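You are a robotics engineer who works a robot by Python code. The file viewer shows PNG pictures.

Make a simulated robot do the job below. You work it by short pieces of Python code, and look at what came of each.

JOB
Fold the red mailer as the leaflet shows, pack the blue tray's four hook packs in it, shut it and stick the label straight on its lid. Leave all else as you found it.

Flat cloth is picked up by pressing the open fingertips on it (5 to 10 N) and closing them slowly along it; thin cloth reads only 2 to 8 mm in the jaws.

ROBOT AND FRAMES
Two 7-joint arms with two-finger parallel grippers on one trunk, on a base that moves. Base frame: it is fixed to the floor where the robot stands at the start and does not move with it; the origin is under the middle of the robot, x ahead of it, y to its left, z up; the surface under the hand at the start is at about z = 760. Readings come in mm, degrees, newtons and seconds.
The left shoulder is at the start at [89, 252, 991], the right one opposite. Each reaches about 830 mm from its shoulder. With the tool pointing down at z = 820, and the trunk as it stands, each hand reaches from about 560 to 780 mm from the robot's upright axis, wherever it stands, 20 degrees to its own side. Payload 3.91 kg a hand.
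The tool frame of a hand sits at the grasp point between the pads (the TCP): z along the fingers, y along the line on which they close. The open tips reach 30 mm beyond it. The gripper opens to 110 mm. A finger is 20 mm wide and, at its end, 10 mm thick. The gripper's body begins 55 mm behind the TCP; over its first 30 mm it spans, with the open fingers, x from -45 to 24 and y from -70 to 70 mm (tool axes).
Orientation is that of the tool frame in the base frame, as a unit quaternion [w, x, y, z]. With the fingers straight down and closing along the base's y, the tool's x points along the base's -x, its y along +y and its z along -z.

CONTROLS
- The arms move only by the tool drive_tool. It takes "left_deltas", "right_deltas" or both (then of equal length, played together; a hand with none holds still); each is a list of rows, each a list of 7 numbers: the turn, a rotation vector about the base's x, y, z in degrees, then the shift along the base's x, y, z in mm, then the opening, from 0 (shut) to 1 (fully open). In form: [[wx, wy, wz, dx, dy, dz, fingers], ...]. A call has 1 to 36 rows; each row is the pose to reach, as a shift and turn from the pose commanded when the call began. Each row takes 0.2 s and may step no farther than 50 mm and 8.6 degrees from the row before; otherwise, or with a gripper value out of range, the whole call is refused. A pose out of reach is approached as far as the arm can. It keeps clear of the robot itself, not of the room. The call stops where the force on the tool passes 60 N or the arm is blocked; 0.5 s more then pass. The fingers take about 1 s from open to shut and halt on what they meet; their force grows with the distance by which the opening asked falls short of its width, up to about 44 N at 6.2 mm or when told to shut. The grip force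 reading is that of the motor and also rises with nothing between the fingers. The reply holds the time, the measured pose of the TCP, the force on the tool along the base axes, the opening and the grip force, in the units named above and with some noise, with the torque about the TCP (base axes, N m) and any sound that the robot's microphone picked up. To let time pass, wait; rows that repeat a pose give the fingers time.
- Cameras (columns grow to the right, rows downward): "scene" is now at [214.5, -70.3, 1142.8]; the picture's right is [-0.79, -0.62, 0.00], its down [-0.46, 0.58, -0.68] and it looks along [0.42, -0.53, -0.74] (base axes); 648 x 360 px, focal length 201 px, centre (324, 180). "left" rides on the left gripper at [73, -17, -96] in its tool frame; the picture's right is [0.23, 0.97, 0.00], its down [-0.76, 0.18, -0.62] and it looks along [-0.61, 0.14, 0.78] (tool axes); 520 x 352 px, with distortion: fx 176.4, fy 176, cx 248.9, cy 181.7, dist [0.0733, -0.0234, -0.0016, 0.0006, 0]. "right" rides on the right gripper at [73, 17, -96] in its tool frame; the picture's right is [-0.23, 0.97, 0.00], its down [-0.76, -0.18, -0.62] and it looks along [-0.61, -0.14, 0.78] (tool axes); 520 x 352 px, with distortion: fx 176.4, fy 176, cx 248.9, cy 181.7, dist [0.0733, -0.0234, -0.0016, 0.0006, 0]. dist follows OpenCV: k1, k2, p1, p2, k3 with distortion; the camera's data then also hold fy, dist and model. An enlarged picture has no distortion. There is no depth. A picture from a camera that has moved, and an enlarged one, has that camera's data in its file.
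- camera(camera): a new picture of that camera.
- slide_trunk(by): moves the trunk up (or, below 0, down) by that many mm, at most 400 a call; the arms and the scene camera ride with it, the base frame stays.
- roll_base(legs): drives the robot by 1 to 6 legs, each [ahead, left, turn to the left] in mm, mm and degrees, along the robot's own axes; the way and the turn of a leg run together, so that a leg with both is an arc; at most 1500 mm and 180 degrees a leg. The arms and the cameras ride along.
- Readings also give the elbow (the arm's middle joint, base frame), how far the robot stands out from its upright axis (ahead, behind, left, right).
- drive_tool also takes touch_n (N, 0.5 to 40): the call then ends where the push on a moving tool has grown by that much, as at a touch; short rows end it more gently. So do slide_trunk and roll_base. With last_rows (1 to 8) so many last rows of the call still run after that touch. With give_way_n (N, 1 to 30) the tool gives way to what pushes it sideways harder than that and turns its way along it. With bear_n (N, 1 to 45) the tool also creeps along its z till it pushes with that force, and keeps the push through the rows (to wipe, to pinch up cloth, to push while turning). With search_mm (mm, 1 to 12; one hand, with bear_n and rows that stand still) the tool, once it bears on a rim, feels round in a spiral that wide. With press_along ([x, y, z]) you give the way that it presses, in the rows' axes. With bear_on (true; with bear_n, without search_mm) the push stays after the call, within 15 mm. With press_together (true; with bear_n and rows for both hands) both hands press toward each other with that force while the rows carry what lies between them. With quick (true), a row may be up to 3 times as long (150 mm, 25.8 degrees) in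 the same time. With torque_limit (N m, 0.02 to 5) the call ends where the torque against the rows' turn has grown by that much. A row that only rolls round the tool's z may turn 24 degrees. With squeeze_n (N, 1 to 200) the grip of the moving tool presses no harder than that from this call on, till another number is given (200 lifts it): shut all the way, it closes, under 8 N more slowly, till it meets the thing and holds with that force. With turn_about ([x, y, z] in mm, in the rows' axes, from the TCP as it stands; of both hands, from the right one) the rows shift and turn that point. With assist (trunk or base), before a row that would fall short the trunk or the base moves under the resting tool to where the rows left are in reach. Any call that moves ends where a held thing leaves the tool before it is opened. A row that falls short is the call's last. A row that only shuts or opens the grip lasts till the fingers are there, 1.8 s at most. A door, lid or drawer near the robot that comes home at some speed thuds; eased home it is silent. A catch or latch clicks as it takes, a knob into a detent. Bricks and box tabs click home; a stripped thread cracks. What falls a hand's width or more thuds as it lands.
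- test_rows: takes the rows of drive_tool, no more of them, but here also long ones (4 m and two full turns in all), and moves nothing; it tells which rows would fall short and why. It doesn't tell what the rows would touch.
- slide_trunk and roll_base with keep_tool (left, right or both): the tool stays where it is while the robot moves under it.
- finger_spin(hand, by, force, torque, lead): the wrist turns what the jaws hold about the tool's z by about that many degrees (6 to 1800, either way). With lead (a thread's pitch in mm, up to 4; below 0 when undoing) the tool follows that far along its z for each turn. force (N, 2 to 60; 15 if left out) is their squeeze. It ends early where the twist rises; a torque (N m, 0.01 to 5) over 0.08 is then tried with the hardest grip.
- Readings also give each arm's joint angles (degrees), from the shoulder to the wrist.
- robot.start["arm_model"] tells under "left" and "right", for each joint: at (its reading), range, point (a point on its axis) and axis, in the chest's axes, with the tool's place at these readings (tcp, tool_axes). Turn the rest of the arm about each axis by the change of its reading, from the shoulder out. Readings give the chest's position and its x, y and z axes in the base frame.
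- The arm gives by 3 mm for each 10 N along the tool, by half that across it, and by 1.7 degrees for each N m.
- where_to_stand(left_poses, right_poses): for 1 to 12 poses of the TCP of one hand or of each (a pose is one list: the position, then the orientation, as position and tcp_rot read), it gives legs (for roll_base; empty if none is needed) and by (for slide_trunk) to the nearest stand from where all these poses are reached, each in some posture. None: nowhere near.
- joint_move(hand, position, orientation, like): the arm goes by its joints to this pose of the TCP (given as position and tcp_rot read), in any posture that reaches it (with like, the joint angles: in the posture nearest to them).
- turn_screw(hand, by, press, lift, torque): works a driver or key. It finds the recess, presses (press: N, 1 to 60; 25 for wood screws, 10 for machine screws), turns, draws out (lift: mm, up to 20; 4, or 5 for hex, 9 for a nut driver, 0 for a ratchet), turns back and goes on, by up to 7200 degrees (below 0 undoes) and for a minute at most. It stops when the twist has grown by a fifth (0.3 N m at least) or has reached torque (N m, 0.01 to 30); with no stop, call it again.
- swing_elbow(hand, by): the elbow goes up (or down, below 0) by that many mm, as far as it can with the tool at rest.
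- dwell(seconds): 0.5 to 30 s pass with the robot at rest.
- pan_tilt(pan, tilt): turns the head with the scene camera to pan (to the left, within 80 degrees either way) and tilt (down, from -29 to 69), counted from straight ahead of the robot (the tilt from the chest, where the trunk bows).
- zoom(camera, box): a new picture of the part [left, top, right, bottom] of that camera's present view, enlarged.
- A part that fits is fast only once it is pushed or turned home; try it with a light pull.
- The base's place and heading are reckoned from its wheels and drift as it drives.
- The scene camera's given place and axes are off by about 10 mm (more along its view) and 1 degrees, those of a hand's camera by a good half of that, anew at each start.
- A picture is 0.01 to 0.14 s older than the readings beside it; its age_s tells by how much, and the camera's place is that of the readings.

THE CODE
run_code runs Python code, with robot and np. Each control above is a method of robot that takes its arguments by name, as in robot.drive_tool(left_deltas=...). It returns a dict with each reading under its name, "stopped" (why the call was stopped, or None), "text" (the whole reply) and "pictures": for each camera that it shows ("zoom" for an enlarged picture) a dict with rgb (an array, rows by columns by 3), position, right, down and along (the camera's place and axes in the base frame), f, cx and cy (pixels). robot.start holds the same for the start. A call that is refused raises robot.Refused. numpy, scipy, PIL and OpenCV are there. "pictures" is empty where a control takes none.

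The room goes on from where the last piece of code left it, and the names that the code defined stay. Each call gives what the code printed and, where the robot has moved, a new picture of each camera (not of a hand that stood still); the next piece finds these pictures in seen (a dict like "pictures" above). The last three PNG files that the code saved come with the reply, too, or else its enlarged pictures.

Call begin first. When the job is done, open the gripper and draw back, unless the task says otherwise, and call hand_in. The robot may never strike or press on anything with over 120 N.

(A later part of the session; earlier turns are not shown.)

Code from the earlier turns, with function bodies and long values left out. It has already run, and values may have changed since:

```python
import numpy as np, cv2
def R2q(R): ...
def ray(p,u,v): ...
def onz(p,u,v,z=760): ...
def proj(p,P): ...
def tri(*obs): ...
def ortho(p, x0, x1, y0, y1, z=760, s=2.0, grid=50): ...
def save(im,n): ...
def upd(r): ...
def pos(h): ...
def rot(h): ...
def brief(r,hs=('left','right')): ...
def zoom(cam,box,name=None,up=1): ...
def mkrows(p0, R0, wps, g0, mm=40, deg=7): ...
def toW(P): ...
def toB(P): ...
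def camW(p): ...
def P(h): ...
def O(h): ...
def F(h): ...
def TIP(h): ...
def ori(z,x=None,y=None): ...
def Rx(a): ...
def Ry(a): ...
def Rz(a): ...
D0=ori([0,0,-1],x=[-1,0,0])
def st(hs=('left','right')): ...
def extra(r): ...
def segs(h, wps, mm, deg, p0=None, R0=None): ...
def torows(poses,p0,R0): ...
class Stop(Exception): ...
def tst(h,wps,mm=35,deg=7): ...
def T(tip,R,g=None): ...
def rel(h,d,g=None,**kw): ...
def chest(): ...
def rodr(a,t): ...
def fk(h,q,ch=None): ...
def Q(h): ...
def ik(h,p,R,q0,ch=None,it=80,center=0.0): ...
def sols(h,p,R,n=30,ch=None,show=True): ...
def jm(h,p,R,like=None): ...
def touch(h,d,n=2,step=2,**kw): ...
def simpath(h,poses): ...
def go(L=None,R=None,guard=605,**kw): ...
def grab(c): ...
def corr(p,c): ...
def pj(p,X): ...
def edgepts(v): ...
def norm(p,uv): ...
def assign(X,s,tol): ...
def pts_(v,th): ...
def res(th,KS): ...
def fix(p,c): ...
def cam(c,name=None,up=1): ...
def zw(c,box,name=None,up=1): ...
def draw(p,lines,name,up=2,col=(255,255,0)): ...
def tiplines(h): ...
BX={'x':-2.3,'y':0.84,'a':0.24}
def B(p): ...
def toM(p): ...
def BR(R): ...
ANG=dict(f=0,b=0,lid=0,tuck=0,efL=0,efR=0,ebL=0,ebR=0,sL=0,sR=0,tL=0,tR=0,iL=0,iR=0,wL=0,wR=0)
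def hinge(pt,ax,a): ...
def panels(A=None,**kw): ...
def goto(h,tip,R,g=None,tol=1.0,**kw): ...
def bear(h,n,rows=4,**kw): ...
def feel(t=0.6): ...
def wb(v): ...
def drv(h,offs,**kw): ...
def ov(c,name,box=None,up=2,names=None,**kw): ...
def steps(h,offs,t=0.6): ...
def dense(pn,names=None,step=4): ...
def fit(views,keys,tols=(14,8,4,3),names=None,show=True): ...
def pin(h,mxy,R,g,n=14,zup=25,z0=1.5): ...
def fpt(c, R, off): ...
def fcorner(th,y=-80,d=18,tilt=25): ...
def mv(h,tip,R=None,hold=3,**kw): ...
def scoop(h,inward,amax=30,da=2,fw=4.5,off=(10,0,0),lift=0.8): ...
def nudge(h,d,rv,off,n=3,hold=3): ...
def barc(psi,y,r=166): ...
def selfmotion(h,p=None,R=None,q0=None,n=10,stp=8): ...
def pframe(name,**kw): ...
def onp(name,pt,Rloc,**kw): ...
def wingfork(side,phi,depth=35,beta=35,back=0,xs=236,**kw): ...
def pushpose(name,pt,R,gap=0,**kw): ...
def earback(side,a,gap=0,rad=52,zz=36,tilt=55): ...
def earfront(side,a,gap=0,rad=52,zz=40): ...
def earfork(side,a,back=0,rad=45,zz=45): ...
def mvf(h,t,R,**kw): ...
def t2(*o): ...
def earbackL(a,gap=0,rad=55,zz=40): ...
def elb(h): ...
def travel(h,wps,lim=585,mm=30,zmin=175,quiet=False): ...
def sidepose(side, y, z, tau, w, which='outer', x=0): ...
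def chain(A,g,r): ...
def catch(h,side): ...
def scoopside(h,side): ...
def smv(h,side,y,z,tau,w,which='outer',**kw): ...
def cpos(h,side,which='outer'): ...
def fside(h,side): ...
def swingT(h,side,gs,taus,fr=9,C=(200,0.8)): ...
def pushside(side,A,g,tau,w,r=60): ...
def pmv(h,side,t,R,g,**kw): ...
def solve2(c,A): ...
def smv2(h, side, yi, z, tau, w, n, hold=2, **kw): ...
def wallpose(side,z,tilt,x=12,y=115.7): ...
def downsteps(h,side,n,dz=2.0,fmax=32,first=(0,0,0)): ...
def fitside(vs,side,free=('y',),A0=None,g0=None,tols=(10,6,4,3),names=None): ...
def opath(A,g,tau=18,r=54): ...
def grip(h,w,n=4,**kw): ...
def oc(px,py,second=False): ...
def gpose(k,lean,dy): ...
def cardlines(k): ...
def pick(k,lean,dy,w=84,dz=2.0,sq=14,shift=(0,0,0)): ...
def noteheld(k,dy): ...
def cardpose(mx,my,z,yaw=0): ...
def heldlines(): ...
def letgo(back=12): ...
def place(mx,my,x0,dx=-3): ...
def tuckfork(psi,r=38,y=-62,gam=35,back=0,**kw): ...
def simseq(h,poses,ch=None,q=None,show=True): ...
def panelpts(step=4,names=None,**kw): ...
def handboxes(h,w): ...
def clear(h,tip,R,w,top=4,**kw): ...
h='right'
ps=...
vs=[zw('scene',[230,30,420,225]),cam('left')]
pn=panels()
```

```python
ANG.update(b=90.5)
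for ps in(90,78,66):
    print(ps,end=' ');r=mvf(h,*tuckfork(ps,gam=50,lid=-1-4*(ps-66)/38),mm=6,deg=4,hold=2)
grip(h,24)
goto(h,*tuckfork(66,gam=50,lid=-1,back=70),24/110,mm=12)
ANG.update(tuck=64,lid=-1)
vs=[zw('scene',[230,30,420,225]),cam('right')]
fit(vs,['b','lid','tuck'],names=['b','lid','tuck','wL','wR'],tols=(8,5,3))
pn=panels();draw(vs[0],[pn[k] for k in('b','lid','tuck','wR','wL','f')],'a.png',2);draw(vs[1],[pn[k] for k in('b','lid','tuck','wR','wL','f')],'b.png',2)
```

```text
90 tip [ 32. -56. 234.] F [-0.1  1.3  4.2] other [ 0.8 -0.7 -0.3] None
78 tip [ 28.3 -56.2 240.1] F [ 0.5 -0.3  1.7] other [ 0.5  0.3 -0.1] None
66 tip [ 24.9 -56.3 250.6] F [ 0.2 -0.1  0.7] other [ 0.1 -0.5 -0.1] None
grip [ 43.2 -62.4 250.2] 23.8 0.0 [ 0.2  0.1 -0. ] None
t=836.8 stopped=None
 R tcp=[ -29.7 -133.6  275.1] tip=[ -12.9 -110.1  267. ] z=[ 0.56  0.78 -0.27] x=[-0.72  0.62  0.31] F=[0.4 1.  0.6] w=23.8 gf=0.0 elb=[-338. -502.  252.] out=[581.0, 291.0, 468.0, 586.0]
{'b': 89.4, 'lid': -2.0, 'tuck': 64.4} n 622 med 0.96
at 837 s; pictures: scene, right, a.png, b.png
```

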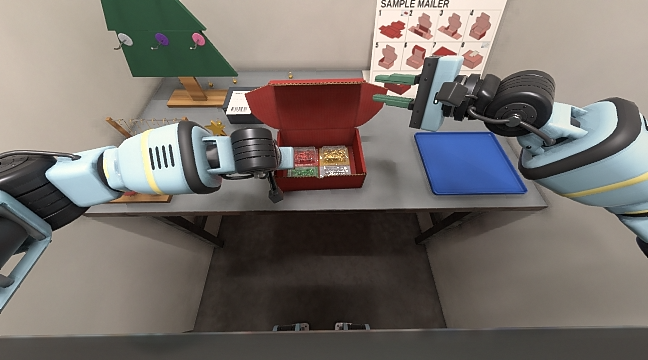

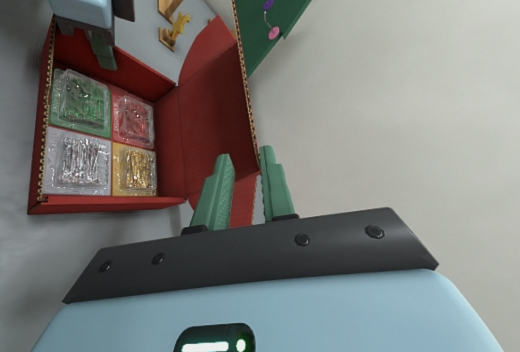

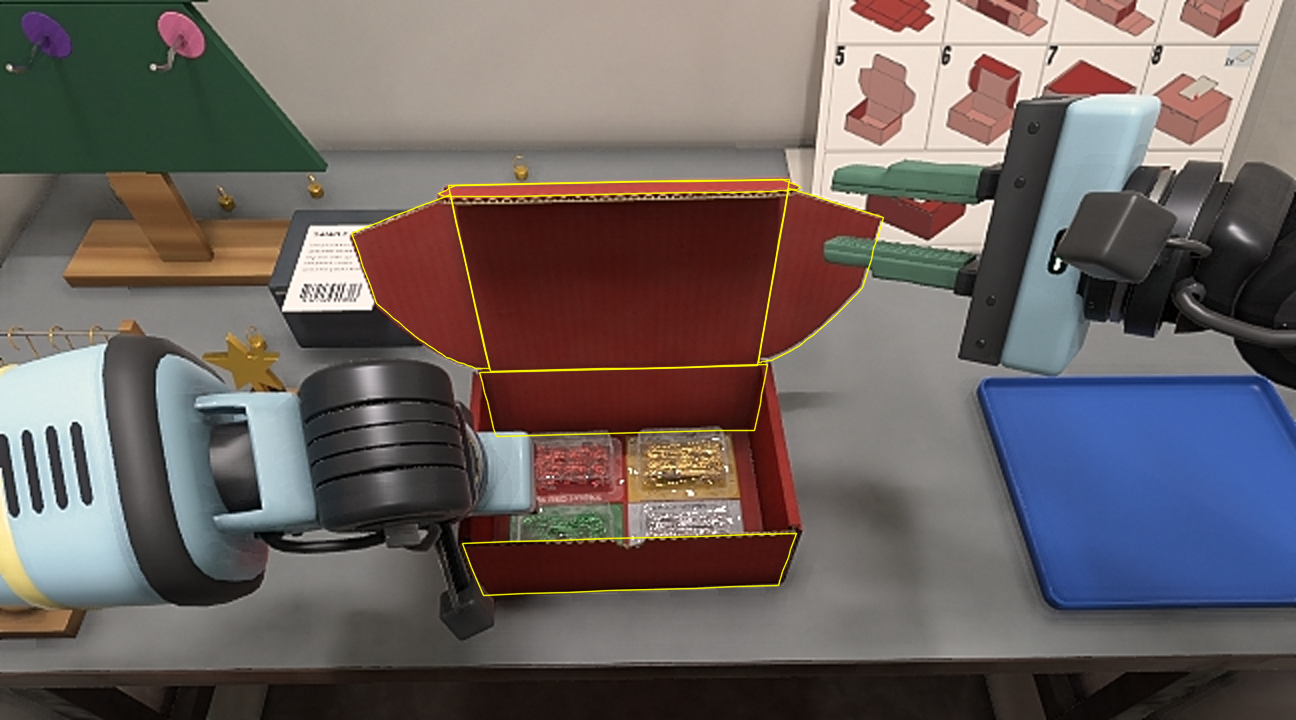

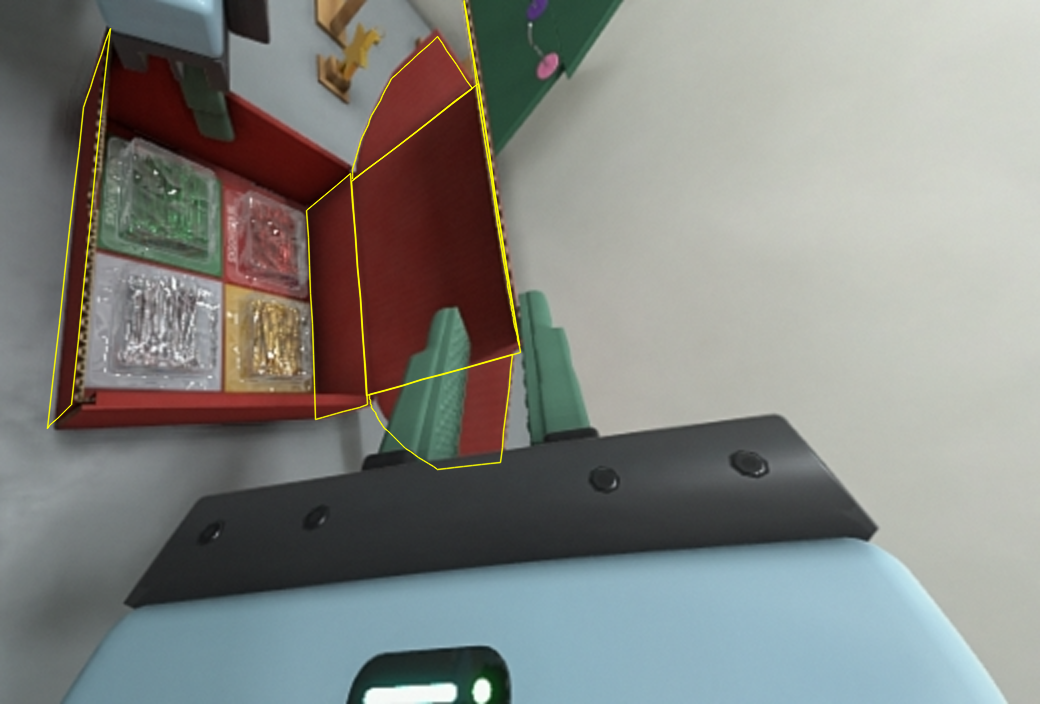

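```python
ANG.update(tuck=65)
WF=lambda sd,ph,back=0,**kw:wingfork(sd,ph,depth=38,beta=40,xs=248,back=back,**kw)
for ph,bk,w in((-5,65,33),(-5,0,33),(50,0,4),(80,0,4),(100,0,4),(62,0,24),(62,60,24)):
    print(ph,bk,[c for c in clear('right',*WF('R',ph,bk),w,top=12,wR=ph) if not(c[2]=='wR' and c[1][0] in 'fF')][:3])
simseq('right',[('pre',(np.array([-20,-200,250]),WF('R',30)[1])),('in',WF('R',-5,65))]+[(ph,WF('R',ph)) for ph in(-5,30,60,85,100)]+[('out',WF('R',62,60))])
```

```text
-5 65 [(81.9, 'f+', 'lid'), (81.9, 'f-', 'lid'), (87.5, 'f+', 'tuck')]
-5 0 [(34.5, 'f+', 'lid'), (34.5, 'f-', 'lid'), (38.5, 'palm', 'wR')]
50 0 [(30.5, 'f+', 'lid'), (30.5, 'f-', 'lid'), (38.5, 'palm', 'wR')]
80 0 [(30.5, 'f+', 'lid'), (30.5, 'f-', 'lid'), (33.5, 'palm', 'tuck')]
100 0 [(20.7, 'palm', 'tuck'), (23.3, 'body', 'tuck'), (24.5, 'cam', 'tuck')]
62 0 [(32.7, 'f+', 'lid'), (32.7, 'f-', 'lid'), (38.5, 'palm', 'wR')]
62 60 [(53.9, 'f-', 'tuck'), (55.2, 'F-', 'tuck'), (65.9, 'f+', 'tuck')]
  pre q [ 86.  57. -47. 106. -83.  65. -20.] m 26 e 0 out 588 elb [-332. -516.  293.] wr [ -94. -348.  395.]
  in q [104.  24. -52.  36. -73.  97. -82.] m 18 e 0 out 573 elb [-203. -360.  325.] wr [ 104. -354.  352.]
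  -5 q [ 98.  22. -53.  43. -73.  90. -79.] m 20 e 0 out 431 elb [-208. -352.  292.] wr [  96. -305.  310.]
  30 q [ 87.  42. -55.  90. -92.  59. -25.] m 31 e 0 out 523 elb [-276. -451.  258.] wr [ -25. -281.  316.]
  60 q [  85.   42.  -60.  110. -132.   62.   31.] m 32 e 0 out 532 elb [-280. -451.  251.] wr [-103. -208.  319.]
  85 q [  85.   30.  -62.  112. -154.   86.   60.] m 10 e 0 out 514 elb [-250. -394.  232.] wr [-132. -123.  320.]
  100 q [  87.   22.  -64.  108. -162.   99.   71.] m 2 e 0 out 451 elb [-231. -346.  227.] wr [-131.  -69.  320.]
  out q [  85.   47.  -55.  120. -130.   69.   36.] m 5 e 0 out 547 elb [-296. -475.  264.] wr [-145. -224.  359.]
at 837 s; pictures: none, as the robot has not moved
```

```python
travel(h,[T([-25,-190,265],WF('R',35)[1],0.3),T([30,-250,235],WF('R',10)[1],0.3),T(*WF('R',-5,65),0.3)],lim=592)
vs=[zw('scene',[230,30,420,225]),cam('right')]
fit(vs,['b','lid','tuck','wR','wL'],names=['b','lid','tuck','wL','wR'],tols=(6,4,3))
pn=panels();draw(vs[1],[pn[k] for k in('b','lid','tuck','wR','wL','f')],'b.png',2)
```

```text
t=843.0 stopped=None
 R tcp=[  79.3 -211.7  230.4] tip=[  75.8 -188.9  211.2] z=[-0.11  0.76 -0.64] x=[-0.04  0.64  0.77] F=[-0.2 -0.2 -0.3] w=32.6 gf=0.0 elb=[-206. -362.  319.] out=[727.0, 291.0, 468.0, 448.0]
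{'b': 84.7, 'lid': 5.2, 'tuck': 60.8, 'wR': -1.9, 'wL': 3.9} n 511 med 0.49
at 843 s; pictures: scene, right, b.png
```

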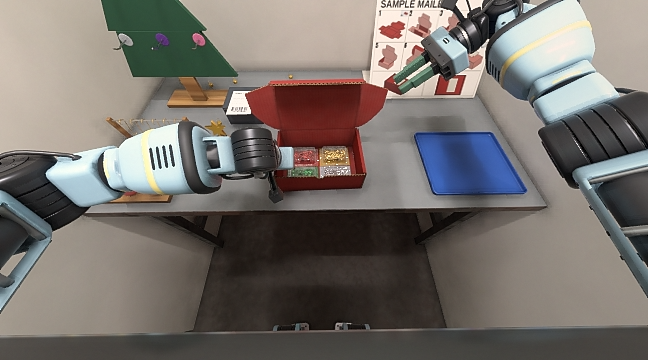

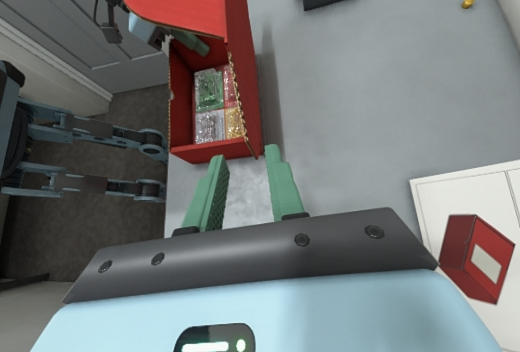

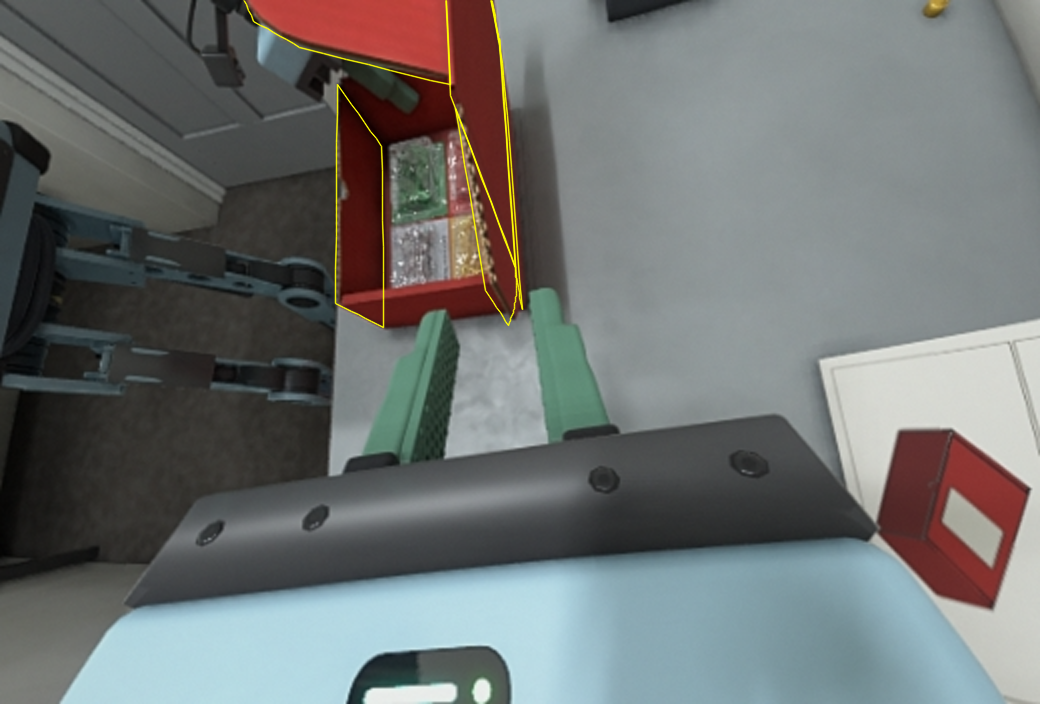

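```python
ANG.update(b=88.7,lid=-0.5,tuck=64,wR=-4,wL=0)
goto(h,*WF('R',-4),0.3,mm=12)
grip(h,4.2,n=5)
for ph in(8,20,32,44,56):
    print(ph,end=' ');r=mvf(h,*WF('R',ph),mm=5,deg=3,hold=2)
    if r is not None and np.linalg.norm(F(h))>15: break
ANG.update(wR=ph-3)
p=ov('scene','a.png',[230,30,420,225],names=('b','lid','tuck','wR','wL','f'))
```

```text
t=845.1 stopped=None
 R tcp=[  72.6 -162.1  188.8] tip=[  69.9 -139.2  169.7] z=[-0.09  0.77 -0.64] x=[-0.03  0.64  0.77] F=[-0.1 -0.1  0.8] w=32.6 gf=0.0 elb=[-212. -362.  283.] out=[716.0, 291.0, 468.0, 439.0]
grip [  84.5 -145.3  169.3] 3.6 0.2 [ 0.1 -0.1  0.1] None
8 tip [  64.1 -138.3  168.1] F [-0.5  1.3  0.1] other [ 0.7 -0.2  0.4] None
20 tip [  55.  -135.5  171.7] F [ 0.3 -0.8 -0.3] other [-0.6  0.7  0.5] None
32 tip [  46.4 -131.8  171.2] F [ 0.2 -0.4 -0.2] other [-0.4  1.3 -0.2] None
44 tip [  40.8 -126.9  170.7] F [-0.2 -0.8  0. ] other [-0.1  0.5 -0. ] None
56 tip [  35.  -122.3  169.2] F [-0.4  0.1  2. ] other [0.2 0.3 0. ] None
at 855 s; pictures: scene, right, a.png
```

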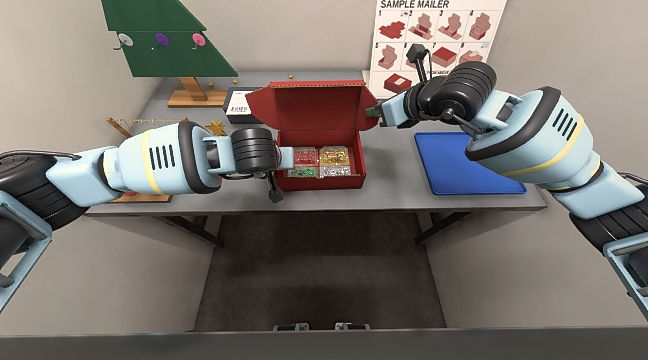

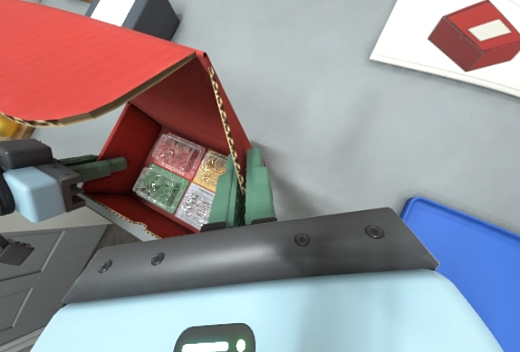

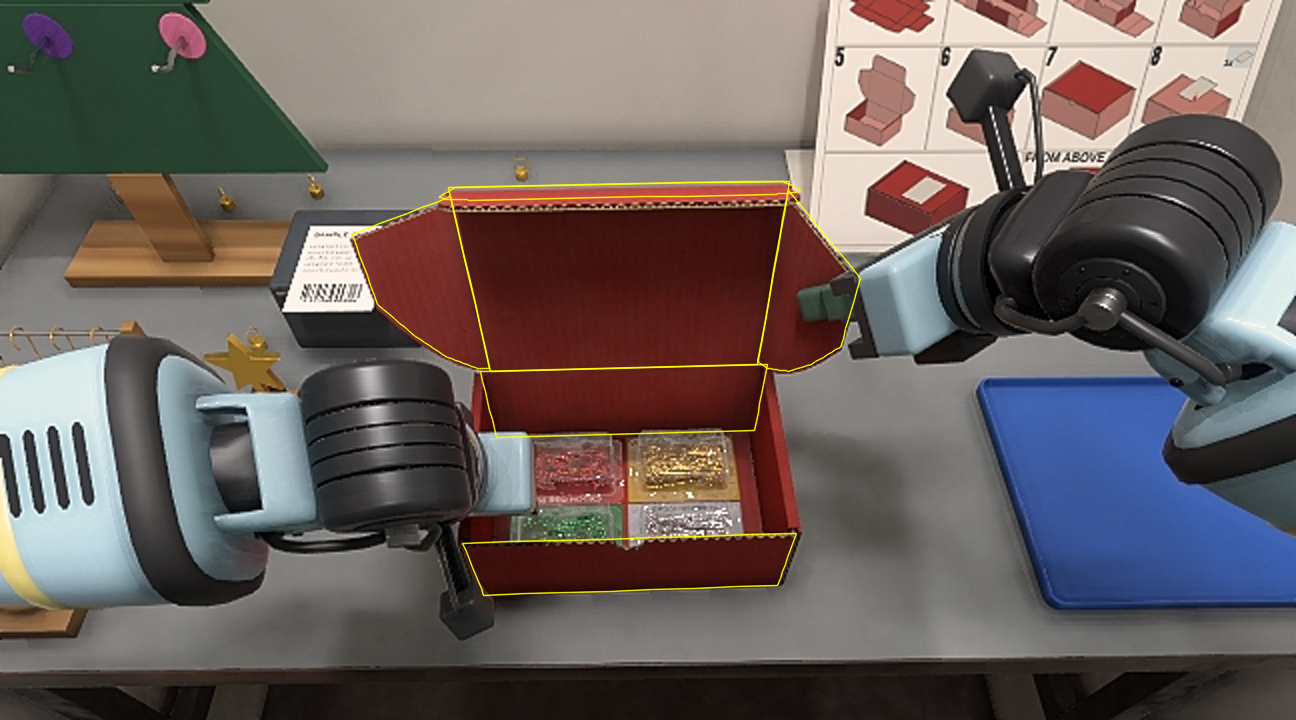

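```python
for ph in(68,80,91,100):
    print(ph,end=' ');r=mvf(h,*WF('R',ph),mm=5,deg=3,hold=2)
    if r is not None and (np.linalg.norm(F(h))>15 or 'out of reach' in r['text']): break
print(Q(h));ANG.update(wR=ph-3)
p=ov('scene','a.png',[230,30,420,225],names=('b','lid','tuck','wR','wL','f'))
for ph in(88,76,64):
    print(ph,end=' ');r=mvf(h,*WF('R',ph),mm=6,deg=4,hold=2)
grip(h,22)
goto(h,*WF('R',64,60),22/110,mm=12)
ANG.update(wR=62)
vs=[zw('scene',[230,30,420,225]),cam('right')]
fit(vs,['lid','tuck','wR','wL'],names=['b','lid','tuck','wL','wR'],tols=(8,5,3))
pn=panels();draw(vs[0],[pn[k] for k in('b','lid','tuck','wR','wL','f')],'b.png',2);draw(vs[1],[pn[k] for k in('b','lid','tuck','wR','wL','f')],'c.png',2)
```

```text
68 tip [  32.3 -116.9  170.2] F [-0.4  0.4 -0.6] other [ 0.3 -0.3  0.2] None
80 tip [  29.9 -107.4  172.6] F [ 0.4 -0.8 -0.7] other [-0.2  0.7  0.1] None
91 tip [  28.2 -100.7  171. ] F [ 0.2 -0.9 -0.6] other [-0.2  0.5  0.3] None
100 tip [ 29.4 -93.8 169. ] F [-0.1 -1.6 -0.2] other [-0.   1.  -0.3] None
[  87.9   22.2  -66.6  107.9 -161.7   98.5   72.7]
88 tip [  27.5 -102.   172.9] F [ 0.2 -0.6 -0.7] other [-0.1  1.2  0.2] None
76 tip [  29.2 -107.9  170.4] F [-0.1 -0.9 -0.2] other [-0.1  0.5  0. ] None
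64 tip [  33.5 -117.4  170.8] F [0.1 1.  0.2] other [ 0.1 -0.4  0.5] None
grip [  50.2 -123.9  170.8] 21.7 0.0 [-0.  0.  0.] None
t=867.7 stopped=None
 R tcp=[ -27.9 -150.1  230. ] tip=[  -8.1 -139.6  210.1] z=[ 0.66  0.35 -0.66] x=[0.59 0.3  0.75] F=[-1.1  0.7  0.7] w=21.7 gf=0.0 elb=[-290. -484.  292.] out=[585.0, 291.0, 468.0, 561.0]
{'lid': -1.2, 'tuck': 63.0, 'wR': 66.2, 'wL': 4.4} n 714 med 1.29
at 868 s; pictures: scene, right, a.png, b.png, c.png
```

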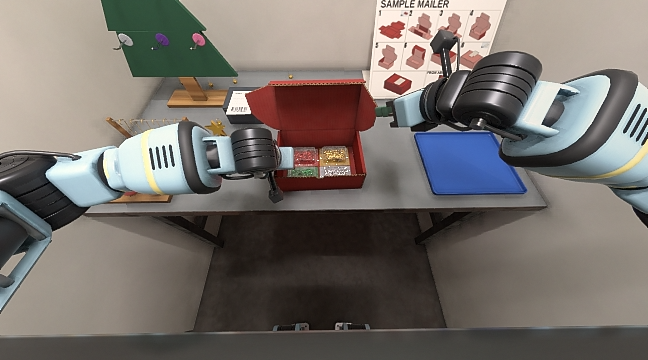

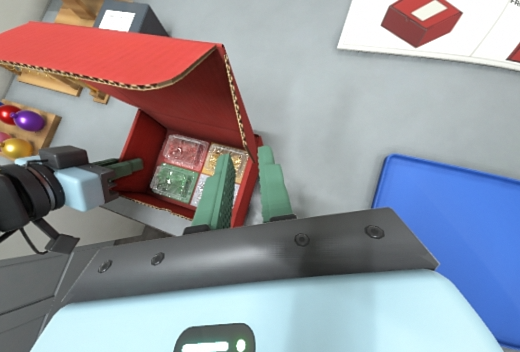

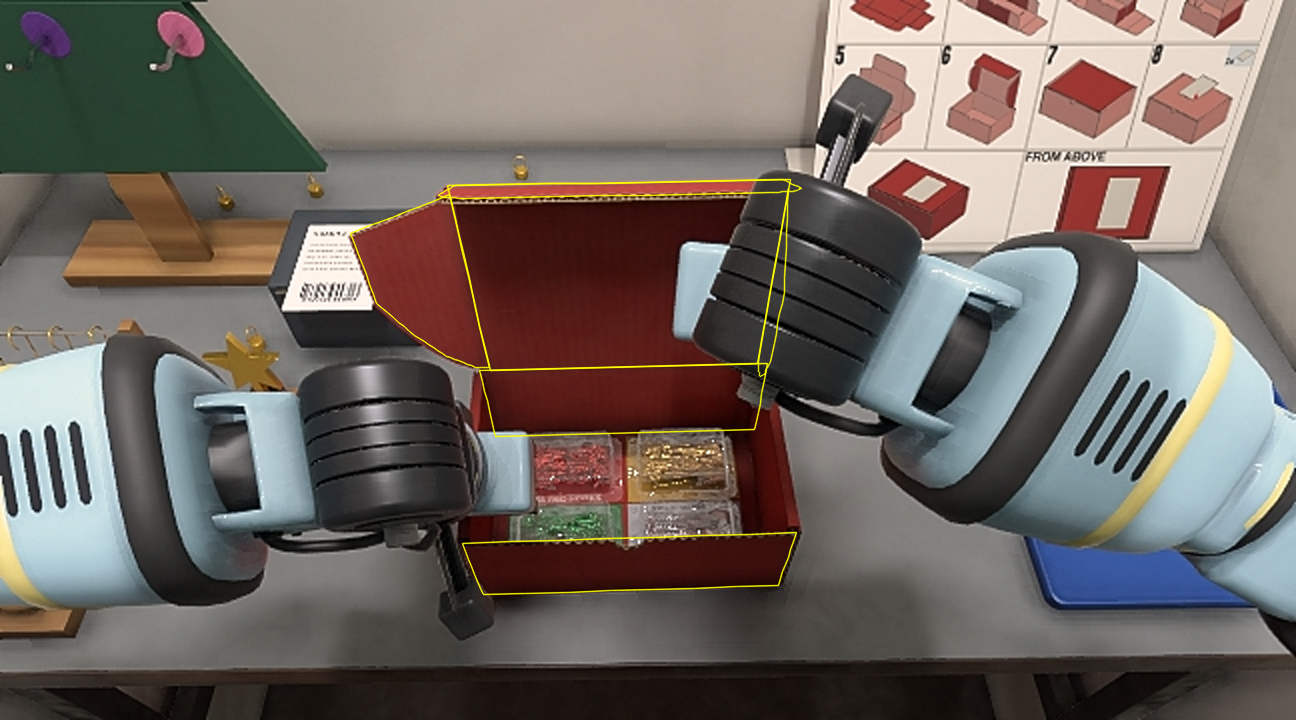

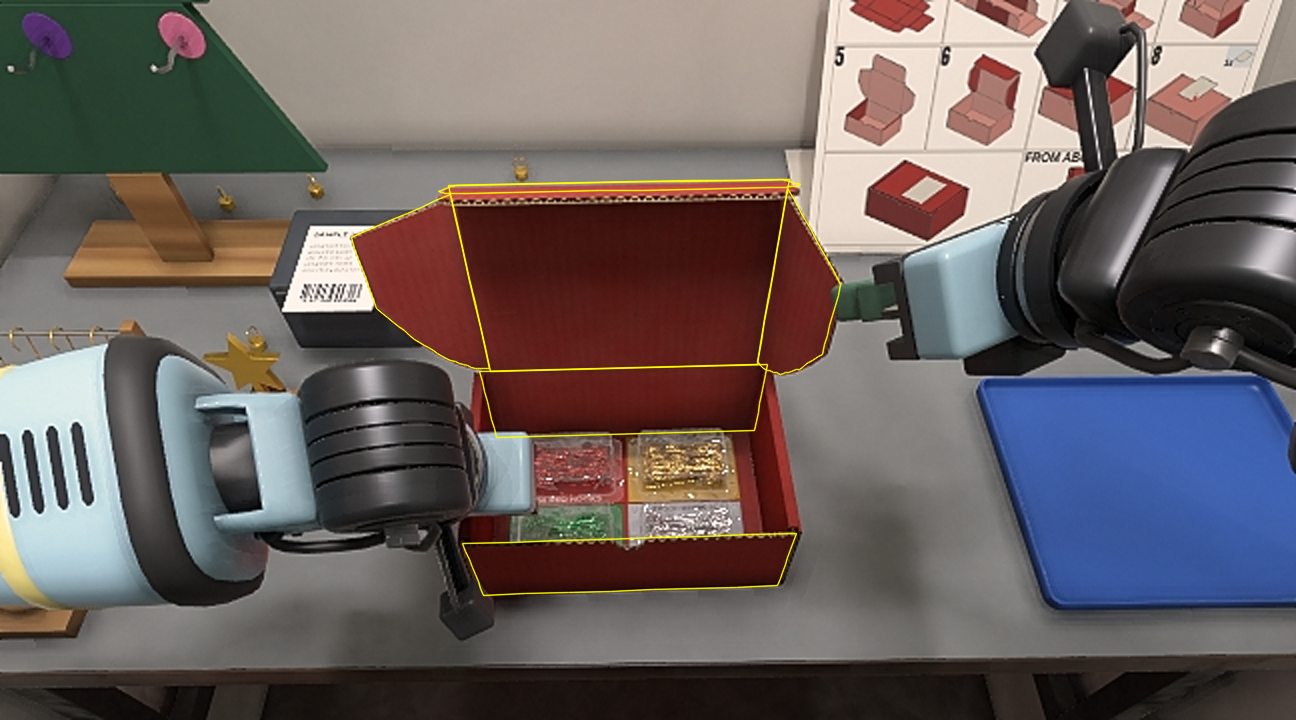

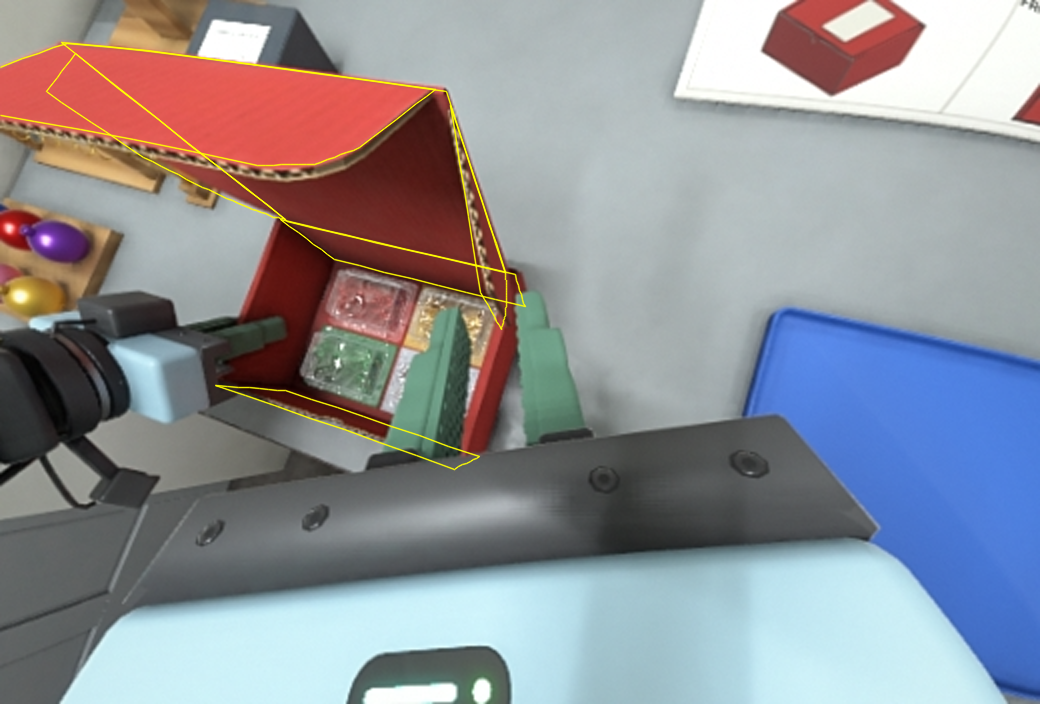

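```python
ANG.update(tuck=66,lid=-0.5,wL=0)
wp=[(np.array([-70,-200,190]),Rz(-90)*Ry(-5)*D0),(np.array([-85,-170,150]),Rz(-30)*Ry(-20)*D0),wallpose('R',104,30,x=-45,y=114.5),wallpose('R',48,30,x=-20,y=114.5)]
wp=[(np.array([-70,-200,200]),Rz(-110)*Ry(20)*D0)]+wp[1:]
for t,R in wp: print(clear('right',t,R,30,top=3))
cl=[min(clear('right',p+R.apply([0,0,30]),R,30,top=1,step=8))for p,R,g in segs('right',[T(t,R) for t,R in wp[:3]],40,15)];print(cl)
simseq('right',list(enumerate(wp)))
```

```text
[(83.9, 'f+', 'wR'), (94.0, 'F+', 'wR'), (101.4, 'f-', 'wR')]
[(52.2, 'body', 'tuck'), (54.2, 'palm', 'tuck'), (59.7, 'palm', 'wR')]
[(20.1, 'f-', 'sR'), (21.5, 'f+', 'iR'), (23.7, 'f-', 'iR')]
[(9.5, 'F-', 'sR'), (9.6, 'f-', 'sR'), (11.5, 'f+', 'iR')]
[(32.2, 'f-', 'wR'), (49.0, 'f+', 'wR'), (66.6, 'f+', 'wR'), (83.9, 'f+', 'wR'), (78.0, 'f+', 'wR'), (73.5, 'F+', 'wR'), (65.8, 'palm', 'tuck'), (64.2, 'palm', 'tuck'), (59.1, 'palm', 'wR'), (52.2, 'body', 'tuck'), (47.7, 'body', 'tuck'), (33.2, 'f+', 'iR'), (20.1, 'f-', 'sR')]
  0 q [104.  53. -68. 109. -89.  84. -15.] m 23 e 0 out 574 elb [-294. -497.  339.] wr [ -96. -271.  407.]
  1 q [ 111.   38.  -88.  118. -113.   98.  -72.] m 17 e 0 out 564 elb [-234. -429.  353.] wr [-150. -132.  357.]
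  2 q [ 108.   35.  -96.  119. -132.   82.  -93.] m 20 e 0 out 498 elb [-228. -415.  331.] wr [-172. -114.  294.]
  3 q [ 103.   33.  -99.  110. -137.   75.  -95.] m 27 e 0 out 484 elb [-228. -404.  304.] wr [-147. -113.  238.]
at 868 s; pictures: none, as the robot has not moved
```

```python
travel('right',[T(t,R,0.27) for t,R in wp[:3]],lim=592)
goto('right',*wp[3],0.27,mm=12)
grip('left',29,n=4)
grip('right',7.5,n=5,squeeze_n=18)
goto('left',*wallpose('L',108,30,x=-45,y=114.6),0.27,mm=15)
lw=[(np.array([-75,190,170]),Rz(35)*Ry(-15)*D0),(np.array([-10,250,220]),WF('L',20)[1]),WF('L',0,65)]
print([min(clear('left',p+R.apply([0,0,30]),R,33,top=1,step=8))for p,R,g in segs('left',[T(t,R) for t,R in lw],40,15)])
simseq('left',list(enumerate(lw))+[(ph,WF('L',ph)) for ph in(0,30,60,85,100)]+[('out',WF('L',64,60))])
```

```text
t=875.5 stopped=None
 R tcp=[ -77.7 -111.   129.4] tip=[ -62.7 -110.4  103.4] z=[ 0.5   0.02 -0.87] x=[-0.87 -0.02 -0.5 ] F=[ 0.9 -0.2  0. ] w=29.8 gf=0.0 elb=[-228. -416.  332.] out=[547.0, 291.0, 468.0, 484.0]
t=877.8 stopped=None
 R tcp=[ -52.1 -109.9   76.2] tip=[ -37.1 -109.6   50.2] z=[ 0.5   0.01 -0.87] x=[-0.87 -0.03 -0.5 ] F=[-0.5  0.5 -0.3] w=29.8 gf=0.0 elb=[-228. -402.  303.] out=[550.0, 291.0, 468.0, 472.0]
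grip [-15.6 114.9  48.7] 28.9 0.0 [ 0.  -0.1 -0.1] None
grip [ -20.1 -114.6   49.6] 9.0 23.7 [-0.1 -0.1 -0. ] None
t=883.1 stopped=None
 L tcp=[-81.5 116.5 134.6] tip=[-66.3 117.  108.7] z=[ 0.5   0.02 -0.86] x=[-0.86 -0.03 -0.5 ] F=[-0.1 -0.3  0.5] w=28.9 gf=0.1 elb=[-235.  416.  289.] out=[550.0, 291.0, 478.0, 474.0]
[(43.3, 'f-', 'iL'), (35.2, 'body', 'tuck'), (45.4, 'palm', 'tuck'), (54.7, 'palm', 'tuck'), (63.1, 'palm', 'tuck'), (86.9, 'f-', 'wL'), (81.6, 'f-', 'wL'), (76.5, 'f-', 'wL'), (77.4, 'f-', 'wL'), (84.3, 'f-', 'wL'), (56.9, 'f-', 'wL'), (34.6, 'f-', 'wL'), (24.5, 'f+', 'wL')]
  0 q [ 102.   37.  -71.  113. -112.  108.  -76.] m 7 e 0 out 507 elb [-237.  435.  313.] wr [-122.  157.  383.]
  1 q [ 80.  56. -40.  97. -76.  71. -39.] m 9 e 0 out 594 elb [-339.  522.  271.] wr [-67. 407. 363.]
  2 q [ 95.  34. -46.  60. -75.  89. -66.] m 26 e 0 out 573 elb [-237.  422.  285.] wr [ 60. 371. 353.]
  0 q [ 91.  30. -48.  62. -77.  83. -65.] m 28 e 0 out 488 elb [-234.  401.  261.] wr [ 60. 321. 311.]
  30 q [ 82.  43. -50.  96. -97.  60. -19.] m 37 e 0 out 536 elb [-288.  464.  242.] wr [-43. 290. 314.]
  60 q [  80.   41.  -54.  113. -137.   67.   33.] m 27 e 0 out 540 elb [-288.  453.  227.] wr [-116.  213.  317.]
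  85 q [  81.   28.  -57.  114. -159.   91.   59.] m 5 e 0 out 515 elb [-257.  391.  207.] wr [-141.  127.  318.]
  100 q [  87.   22.  -65.  109. -164.  102.   74.] m 0 e 0 out 447 elb [-230.  352.  224.] wr [-137.   73.  318.]
  out q [  85.   47.  -56.  125. -135.   74.   44.] m 4 e 0 out 553 elb [-294.  481.  259.] wr [-163.  219.  357.]
at 883 s; pictures: scene, right, left
```

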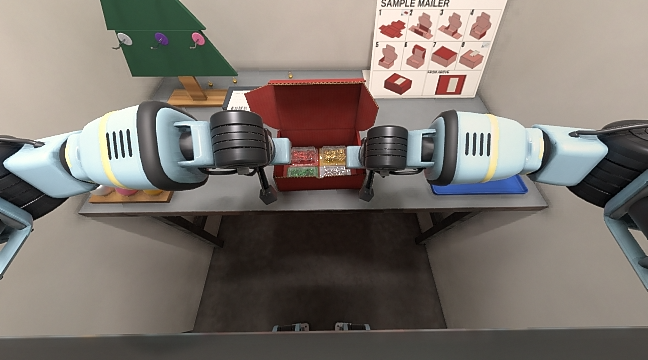

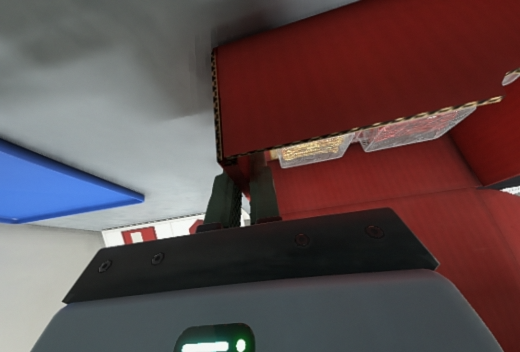

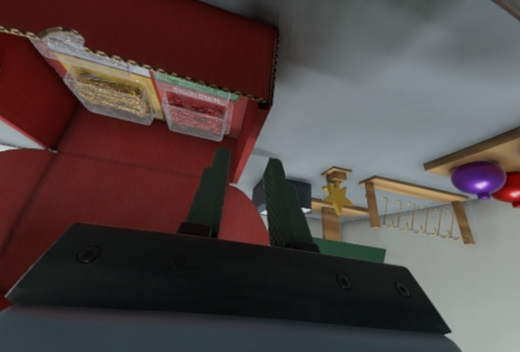

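```python
h='left'
WF2=lambda sd,ph,back=0,**kw:wingfork(sd,ph,depth=38,beta=45,xs=245,back=back,**kw)
print([c for c in clear(h,*WF2('L',100),4,top=12,wL=100) if not(c[2]=='wL' and c[1][0] in 'fF')][:3])
travel(h,[T(*lw[0],0.3),T([0,235,215],WF2('L',12)[1],0.3),T(*WF2('L',0,70),0.3)],lim=592)
p=ov('left','b.png',names=('b','lid','tuck','wR','wL','f'))
```

```text
[(13.4, 'palm', 'tuck'), (16.0, 'body', 'tuck'), (20.9, 'cam', 'tuck')]
t=890.4 stopped=None
 L tcp=[ 59.4 225.1 240.3] tip=[ 59.5 203.8 219.2] z=[ 0.   -0.71 -0.7 ] x=[ 0.04 -0.7   0.71] F=[0.2 0.1 0.5] w=32.9 gf=0.1 elb=[-237.  427.  312.] out=[694.0, 290.0, 500.0, 473.0]
at 890 s; pictures: scene, left, b.png
```

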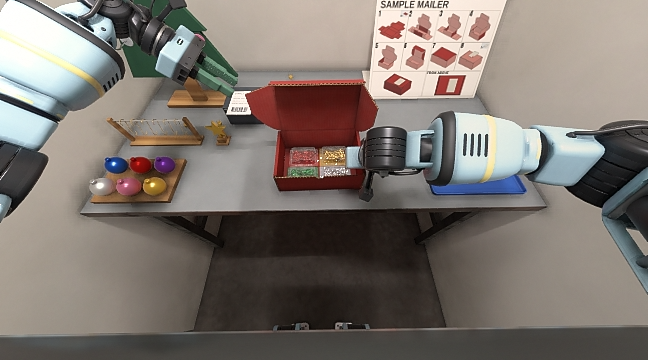

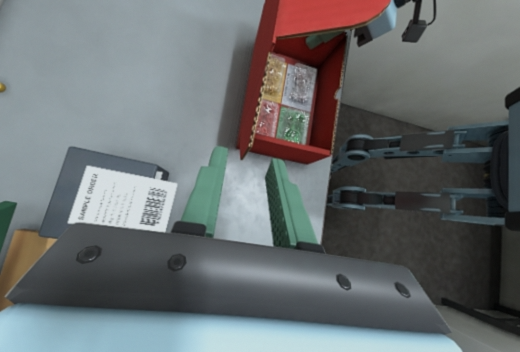

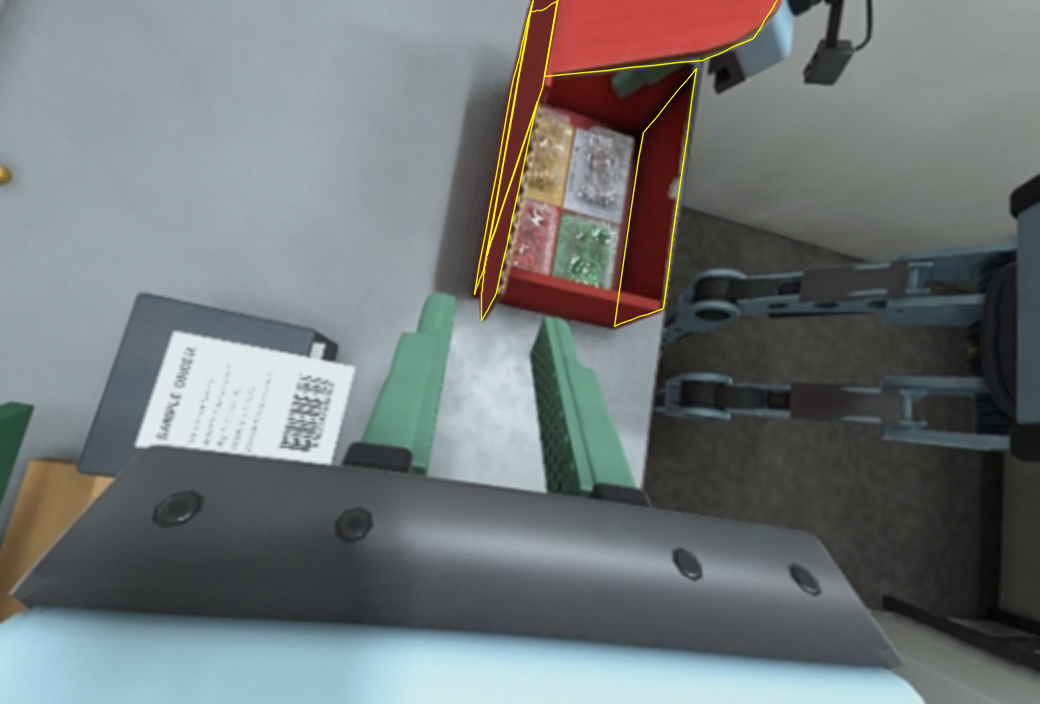

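```python
goto(h,*WF2('L',2),0.3,mm=12)
grip(h,4.2,n=5)
good=True
for ph in(12,24,36,48,60,72,82,91,100):
    print(ph,end=' ');r=mvf(h,*WF2('L',ph),mm=5,deg=3,hold=2)
    if r is not None and (np.linalg.norm(F(h))>15 or 'out of reach' in r['text']): good=False;break
print(Q(h));ANG.update(wL=ph-3)
p=ov('scene','a.png',[230,30,420,225],names=('b','lid','tuck','wR','wL','f'))
if good:
    for ph in(88,76,65):
        print(ph,end=' ');r=mvf(h,*WF2('L',ph),mm=6,deg=4,hold=2)
    grip(h,22)
    goto(h,*WF2('L',65,65),22/110,mm=12)
    ANG.update(wL=66)
    vs=[zw('scene',[230,30,420,225]),cam('left')]
    fit(vs,['lid','tuck','wR','wL'],names=['b','lid','tuck','wL','wR'],tols=(6,4,3))
    pn=panels();draw(vs[0],[pn[k] for k in('b','lid','tuck','wR','wL','f')],'b.png',2);draw(vs[1],[pn[k] for k in('b','lid','tuck','wR','wL','f')],'c.png',2)
```

```text
t=892.8 stopped=None
 L tcp=[ 56.3 172.6 187.9] tip=[ 56.8 151.5 166.6] z=[ 0.02 -0.7  -0.71] x=[ 0.07 -0.71  0.7 ] F=[ 0.6  0.4 -0.2] w=32.9 gf=0.0 elb=[-233.  411.  281.] out=[691.0, 290.0, 487.0, 473.0]
grip [ 80.8 144.5 166.9] 4.2 0.7 [ 0.   0.3 -0.2] None
12 tip [ 54.  150.4 167.6] F [ 0.1 -0.4  2.4] other [0.5 0.1 0.2] None
24 tip [ 43.5 147.7 166.5] F [0.3 0.6 0.2] other [-0.3 -0.3  0.2] None
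36 tip [ 38.7 143.5 167.3] F [-0.3  0.7 -0.6] other [-0.6 -0.   0.3] None
48 tip [ 29.3 139.3 168.1] F [-0.1  0.6 -0.9] other [-0.4 -0.3 -0.3] None
60 tip [ 25.8 133.1 167.4] F [ 0.2  0.8 -0.6] other [-0.6 -0.5 -0.3] None
72   >> stopped in row 5 (left hand): the held thing left the tool; the commanded pose is now the measured one
tip [ 25.3 126.6 166.5] F [-0.7  1.3  0.3] other [ 0.4 -0.9 -0.9] stopped in row 5 (left hand): the held thing left the tool; the commanded pose is now the measured one
tip [ 24.8 124.1 169. ] F [ 0.4  1.4 -0.6] other [ 0.  -0.9  0. ] None
82 tip [ 21.9 118.6 166.6] F [ 0.1  1.3 -0.2] other [-0.2 -1.2  0.1] None
91 tip [ 23.1 113.2 168.3] F [ 0.2  0.8 -0.3] other [ 0.4 -0.7 -0.1] None
100 tip [ 23.8 106.5 168.2] F [ 0.6  1.4 -0.6] other [-0.1 -1.5  1. ] None
[  96.1   24.1  -73.9  106.6 -150.3   98.7   81.5]
88 tip [ 22.4 113.9 168.3] F [ 0.9  1.4 -0.2] other [-0.6 -1.  -0.1] None
76 tip [ 24.2 122.6 167.3] F [ 0.3 -0.2 -0.1] other [-0.5 -1.  -0.3] None
65 tip [ 25.4 128.8 168. ] F [ 0.3 -0.4 -0.1] other [-0.9  0.1 -0.1] None
grip [ 48.6 122.5 168. ] 22.0 0.0 [0.  0.4 0. ] None
t=915.4 stopped=None
 L tcp=[-33.1 157.2 235.6] tip=[-14.4 148.5 213.8] z=[ 0.63 -0.29 -0.73] x=[ 0.67 -0.28  0.69] F=[ 0.3  0.7 -0.3] w=22.0 gf=0.0 elb=[-280.  487.  322.] out=[578.0, 291.0, 555.0, 474.0]
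{'lid': -0.6, 'tuck': 64.1, 'wR': 63.3, 'wL': 64.4} n 621 med 0.6
at 915 s; pictures: scene, left, a.png, b.png, c.png
```

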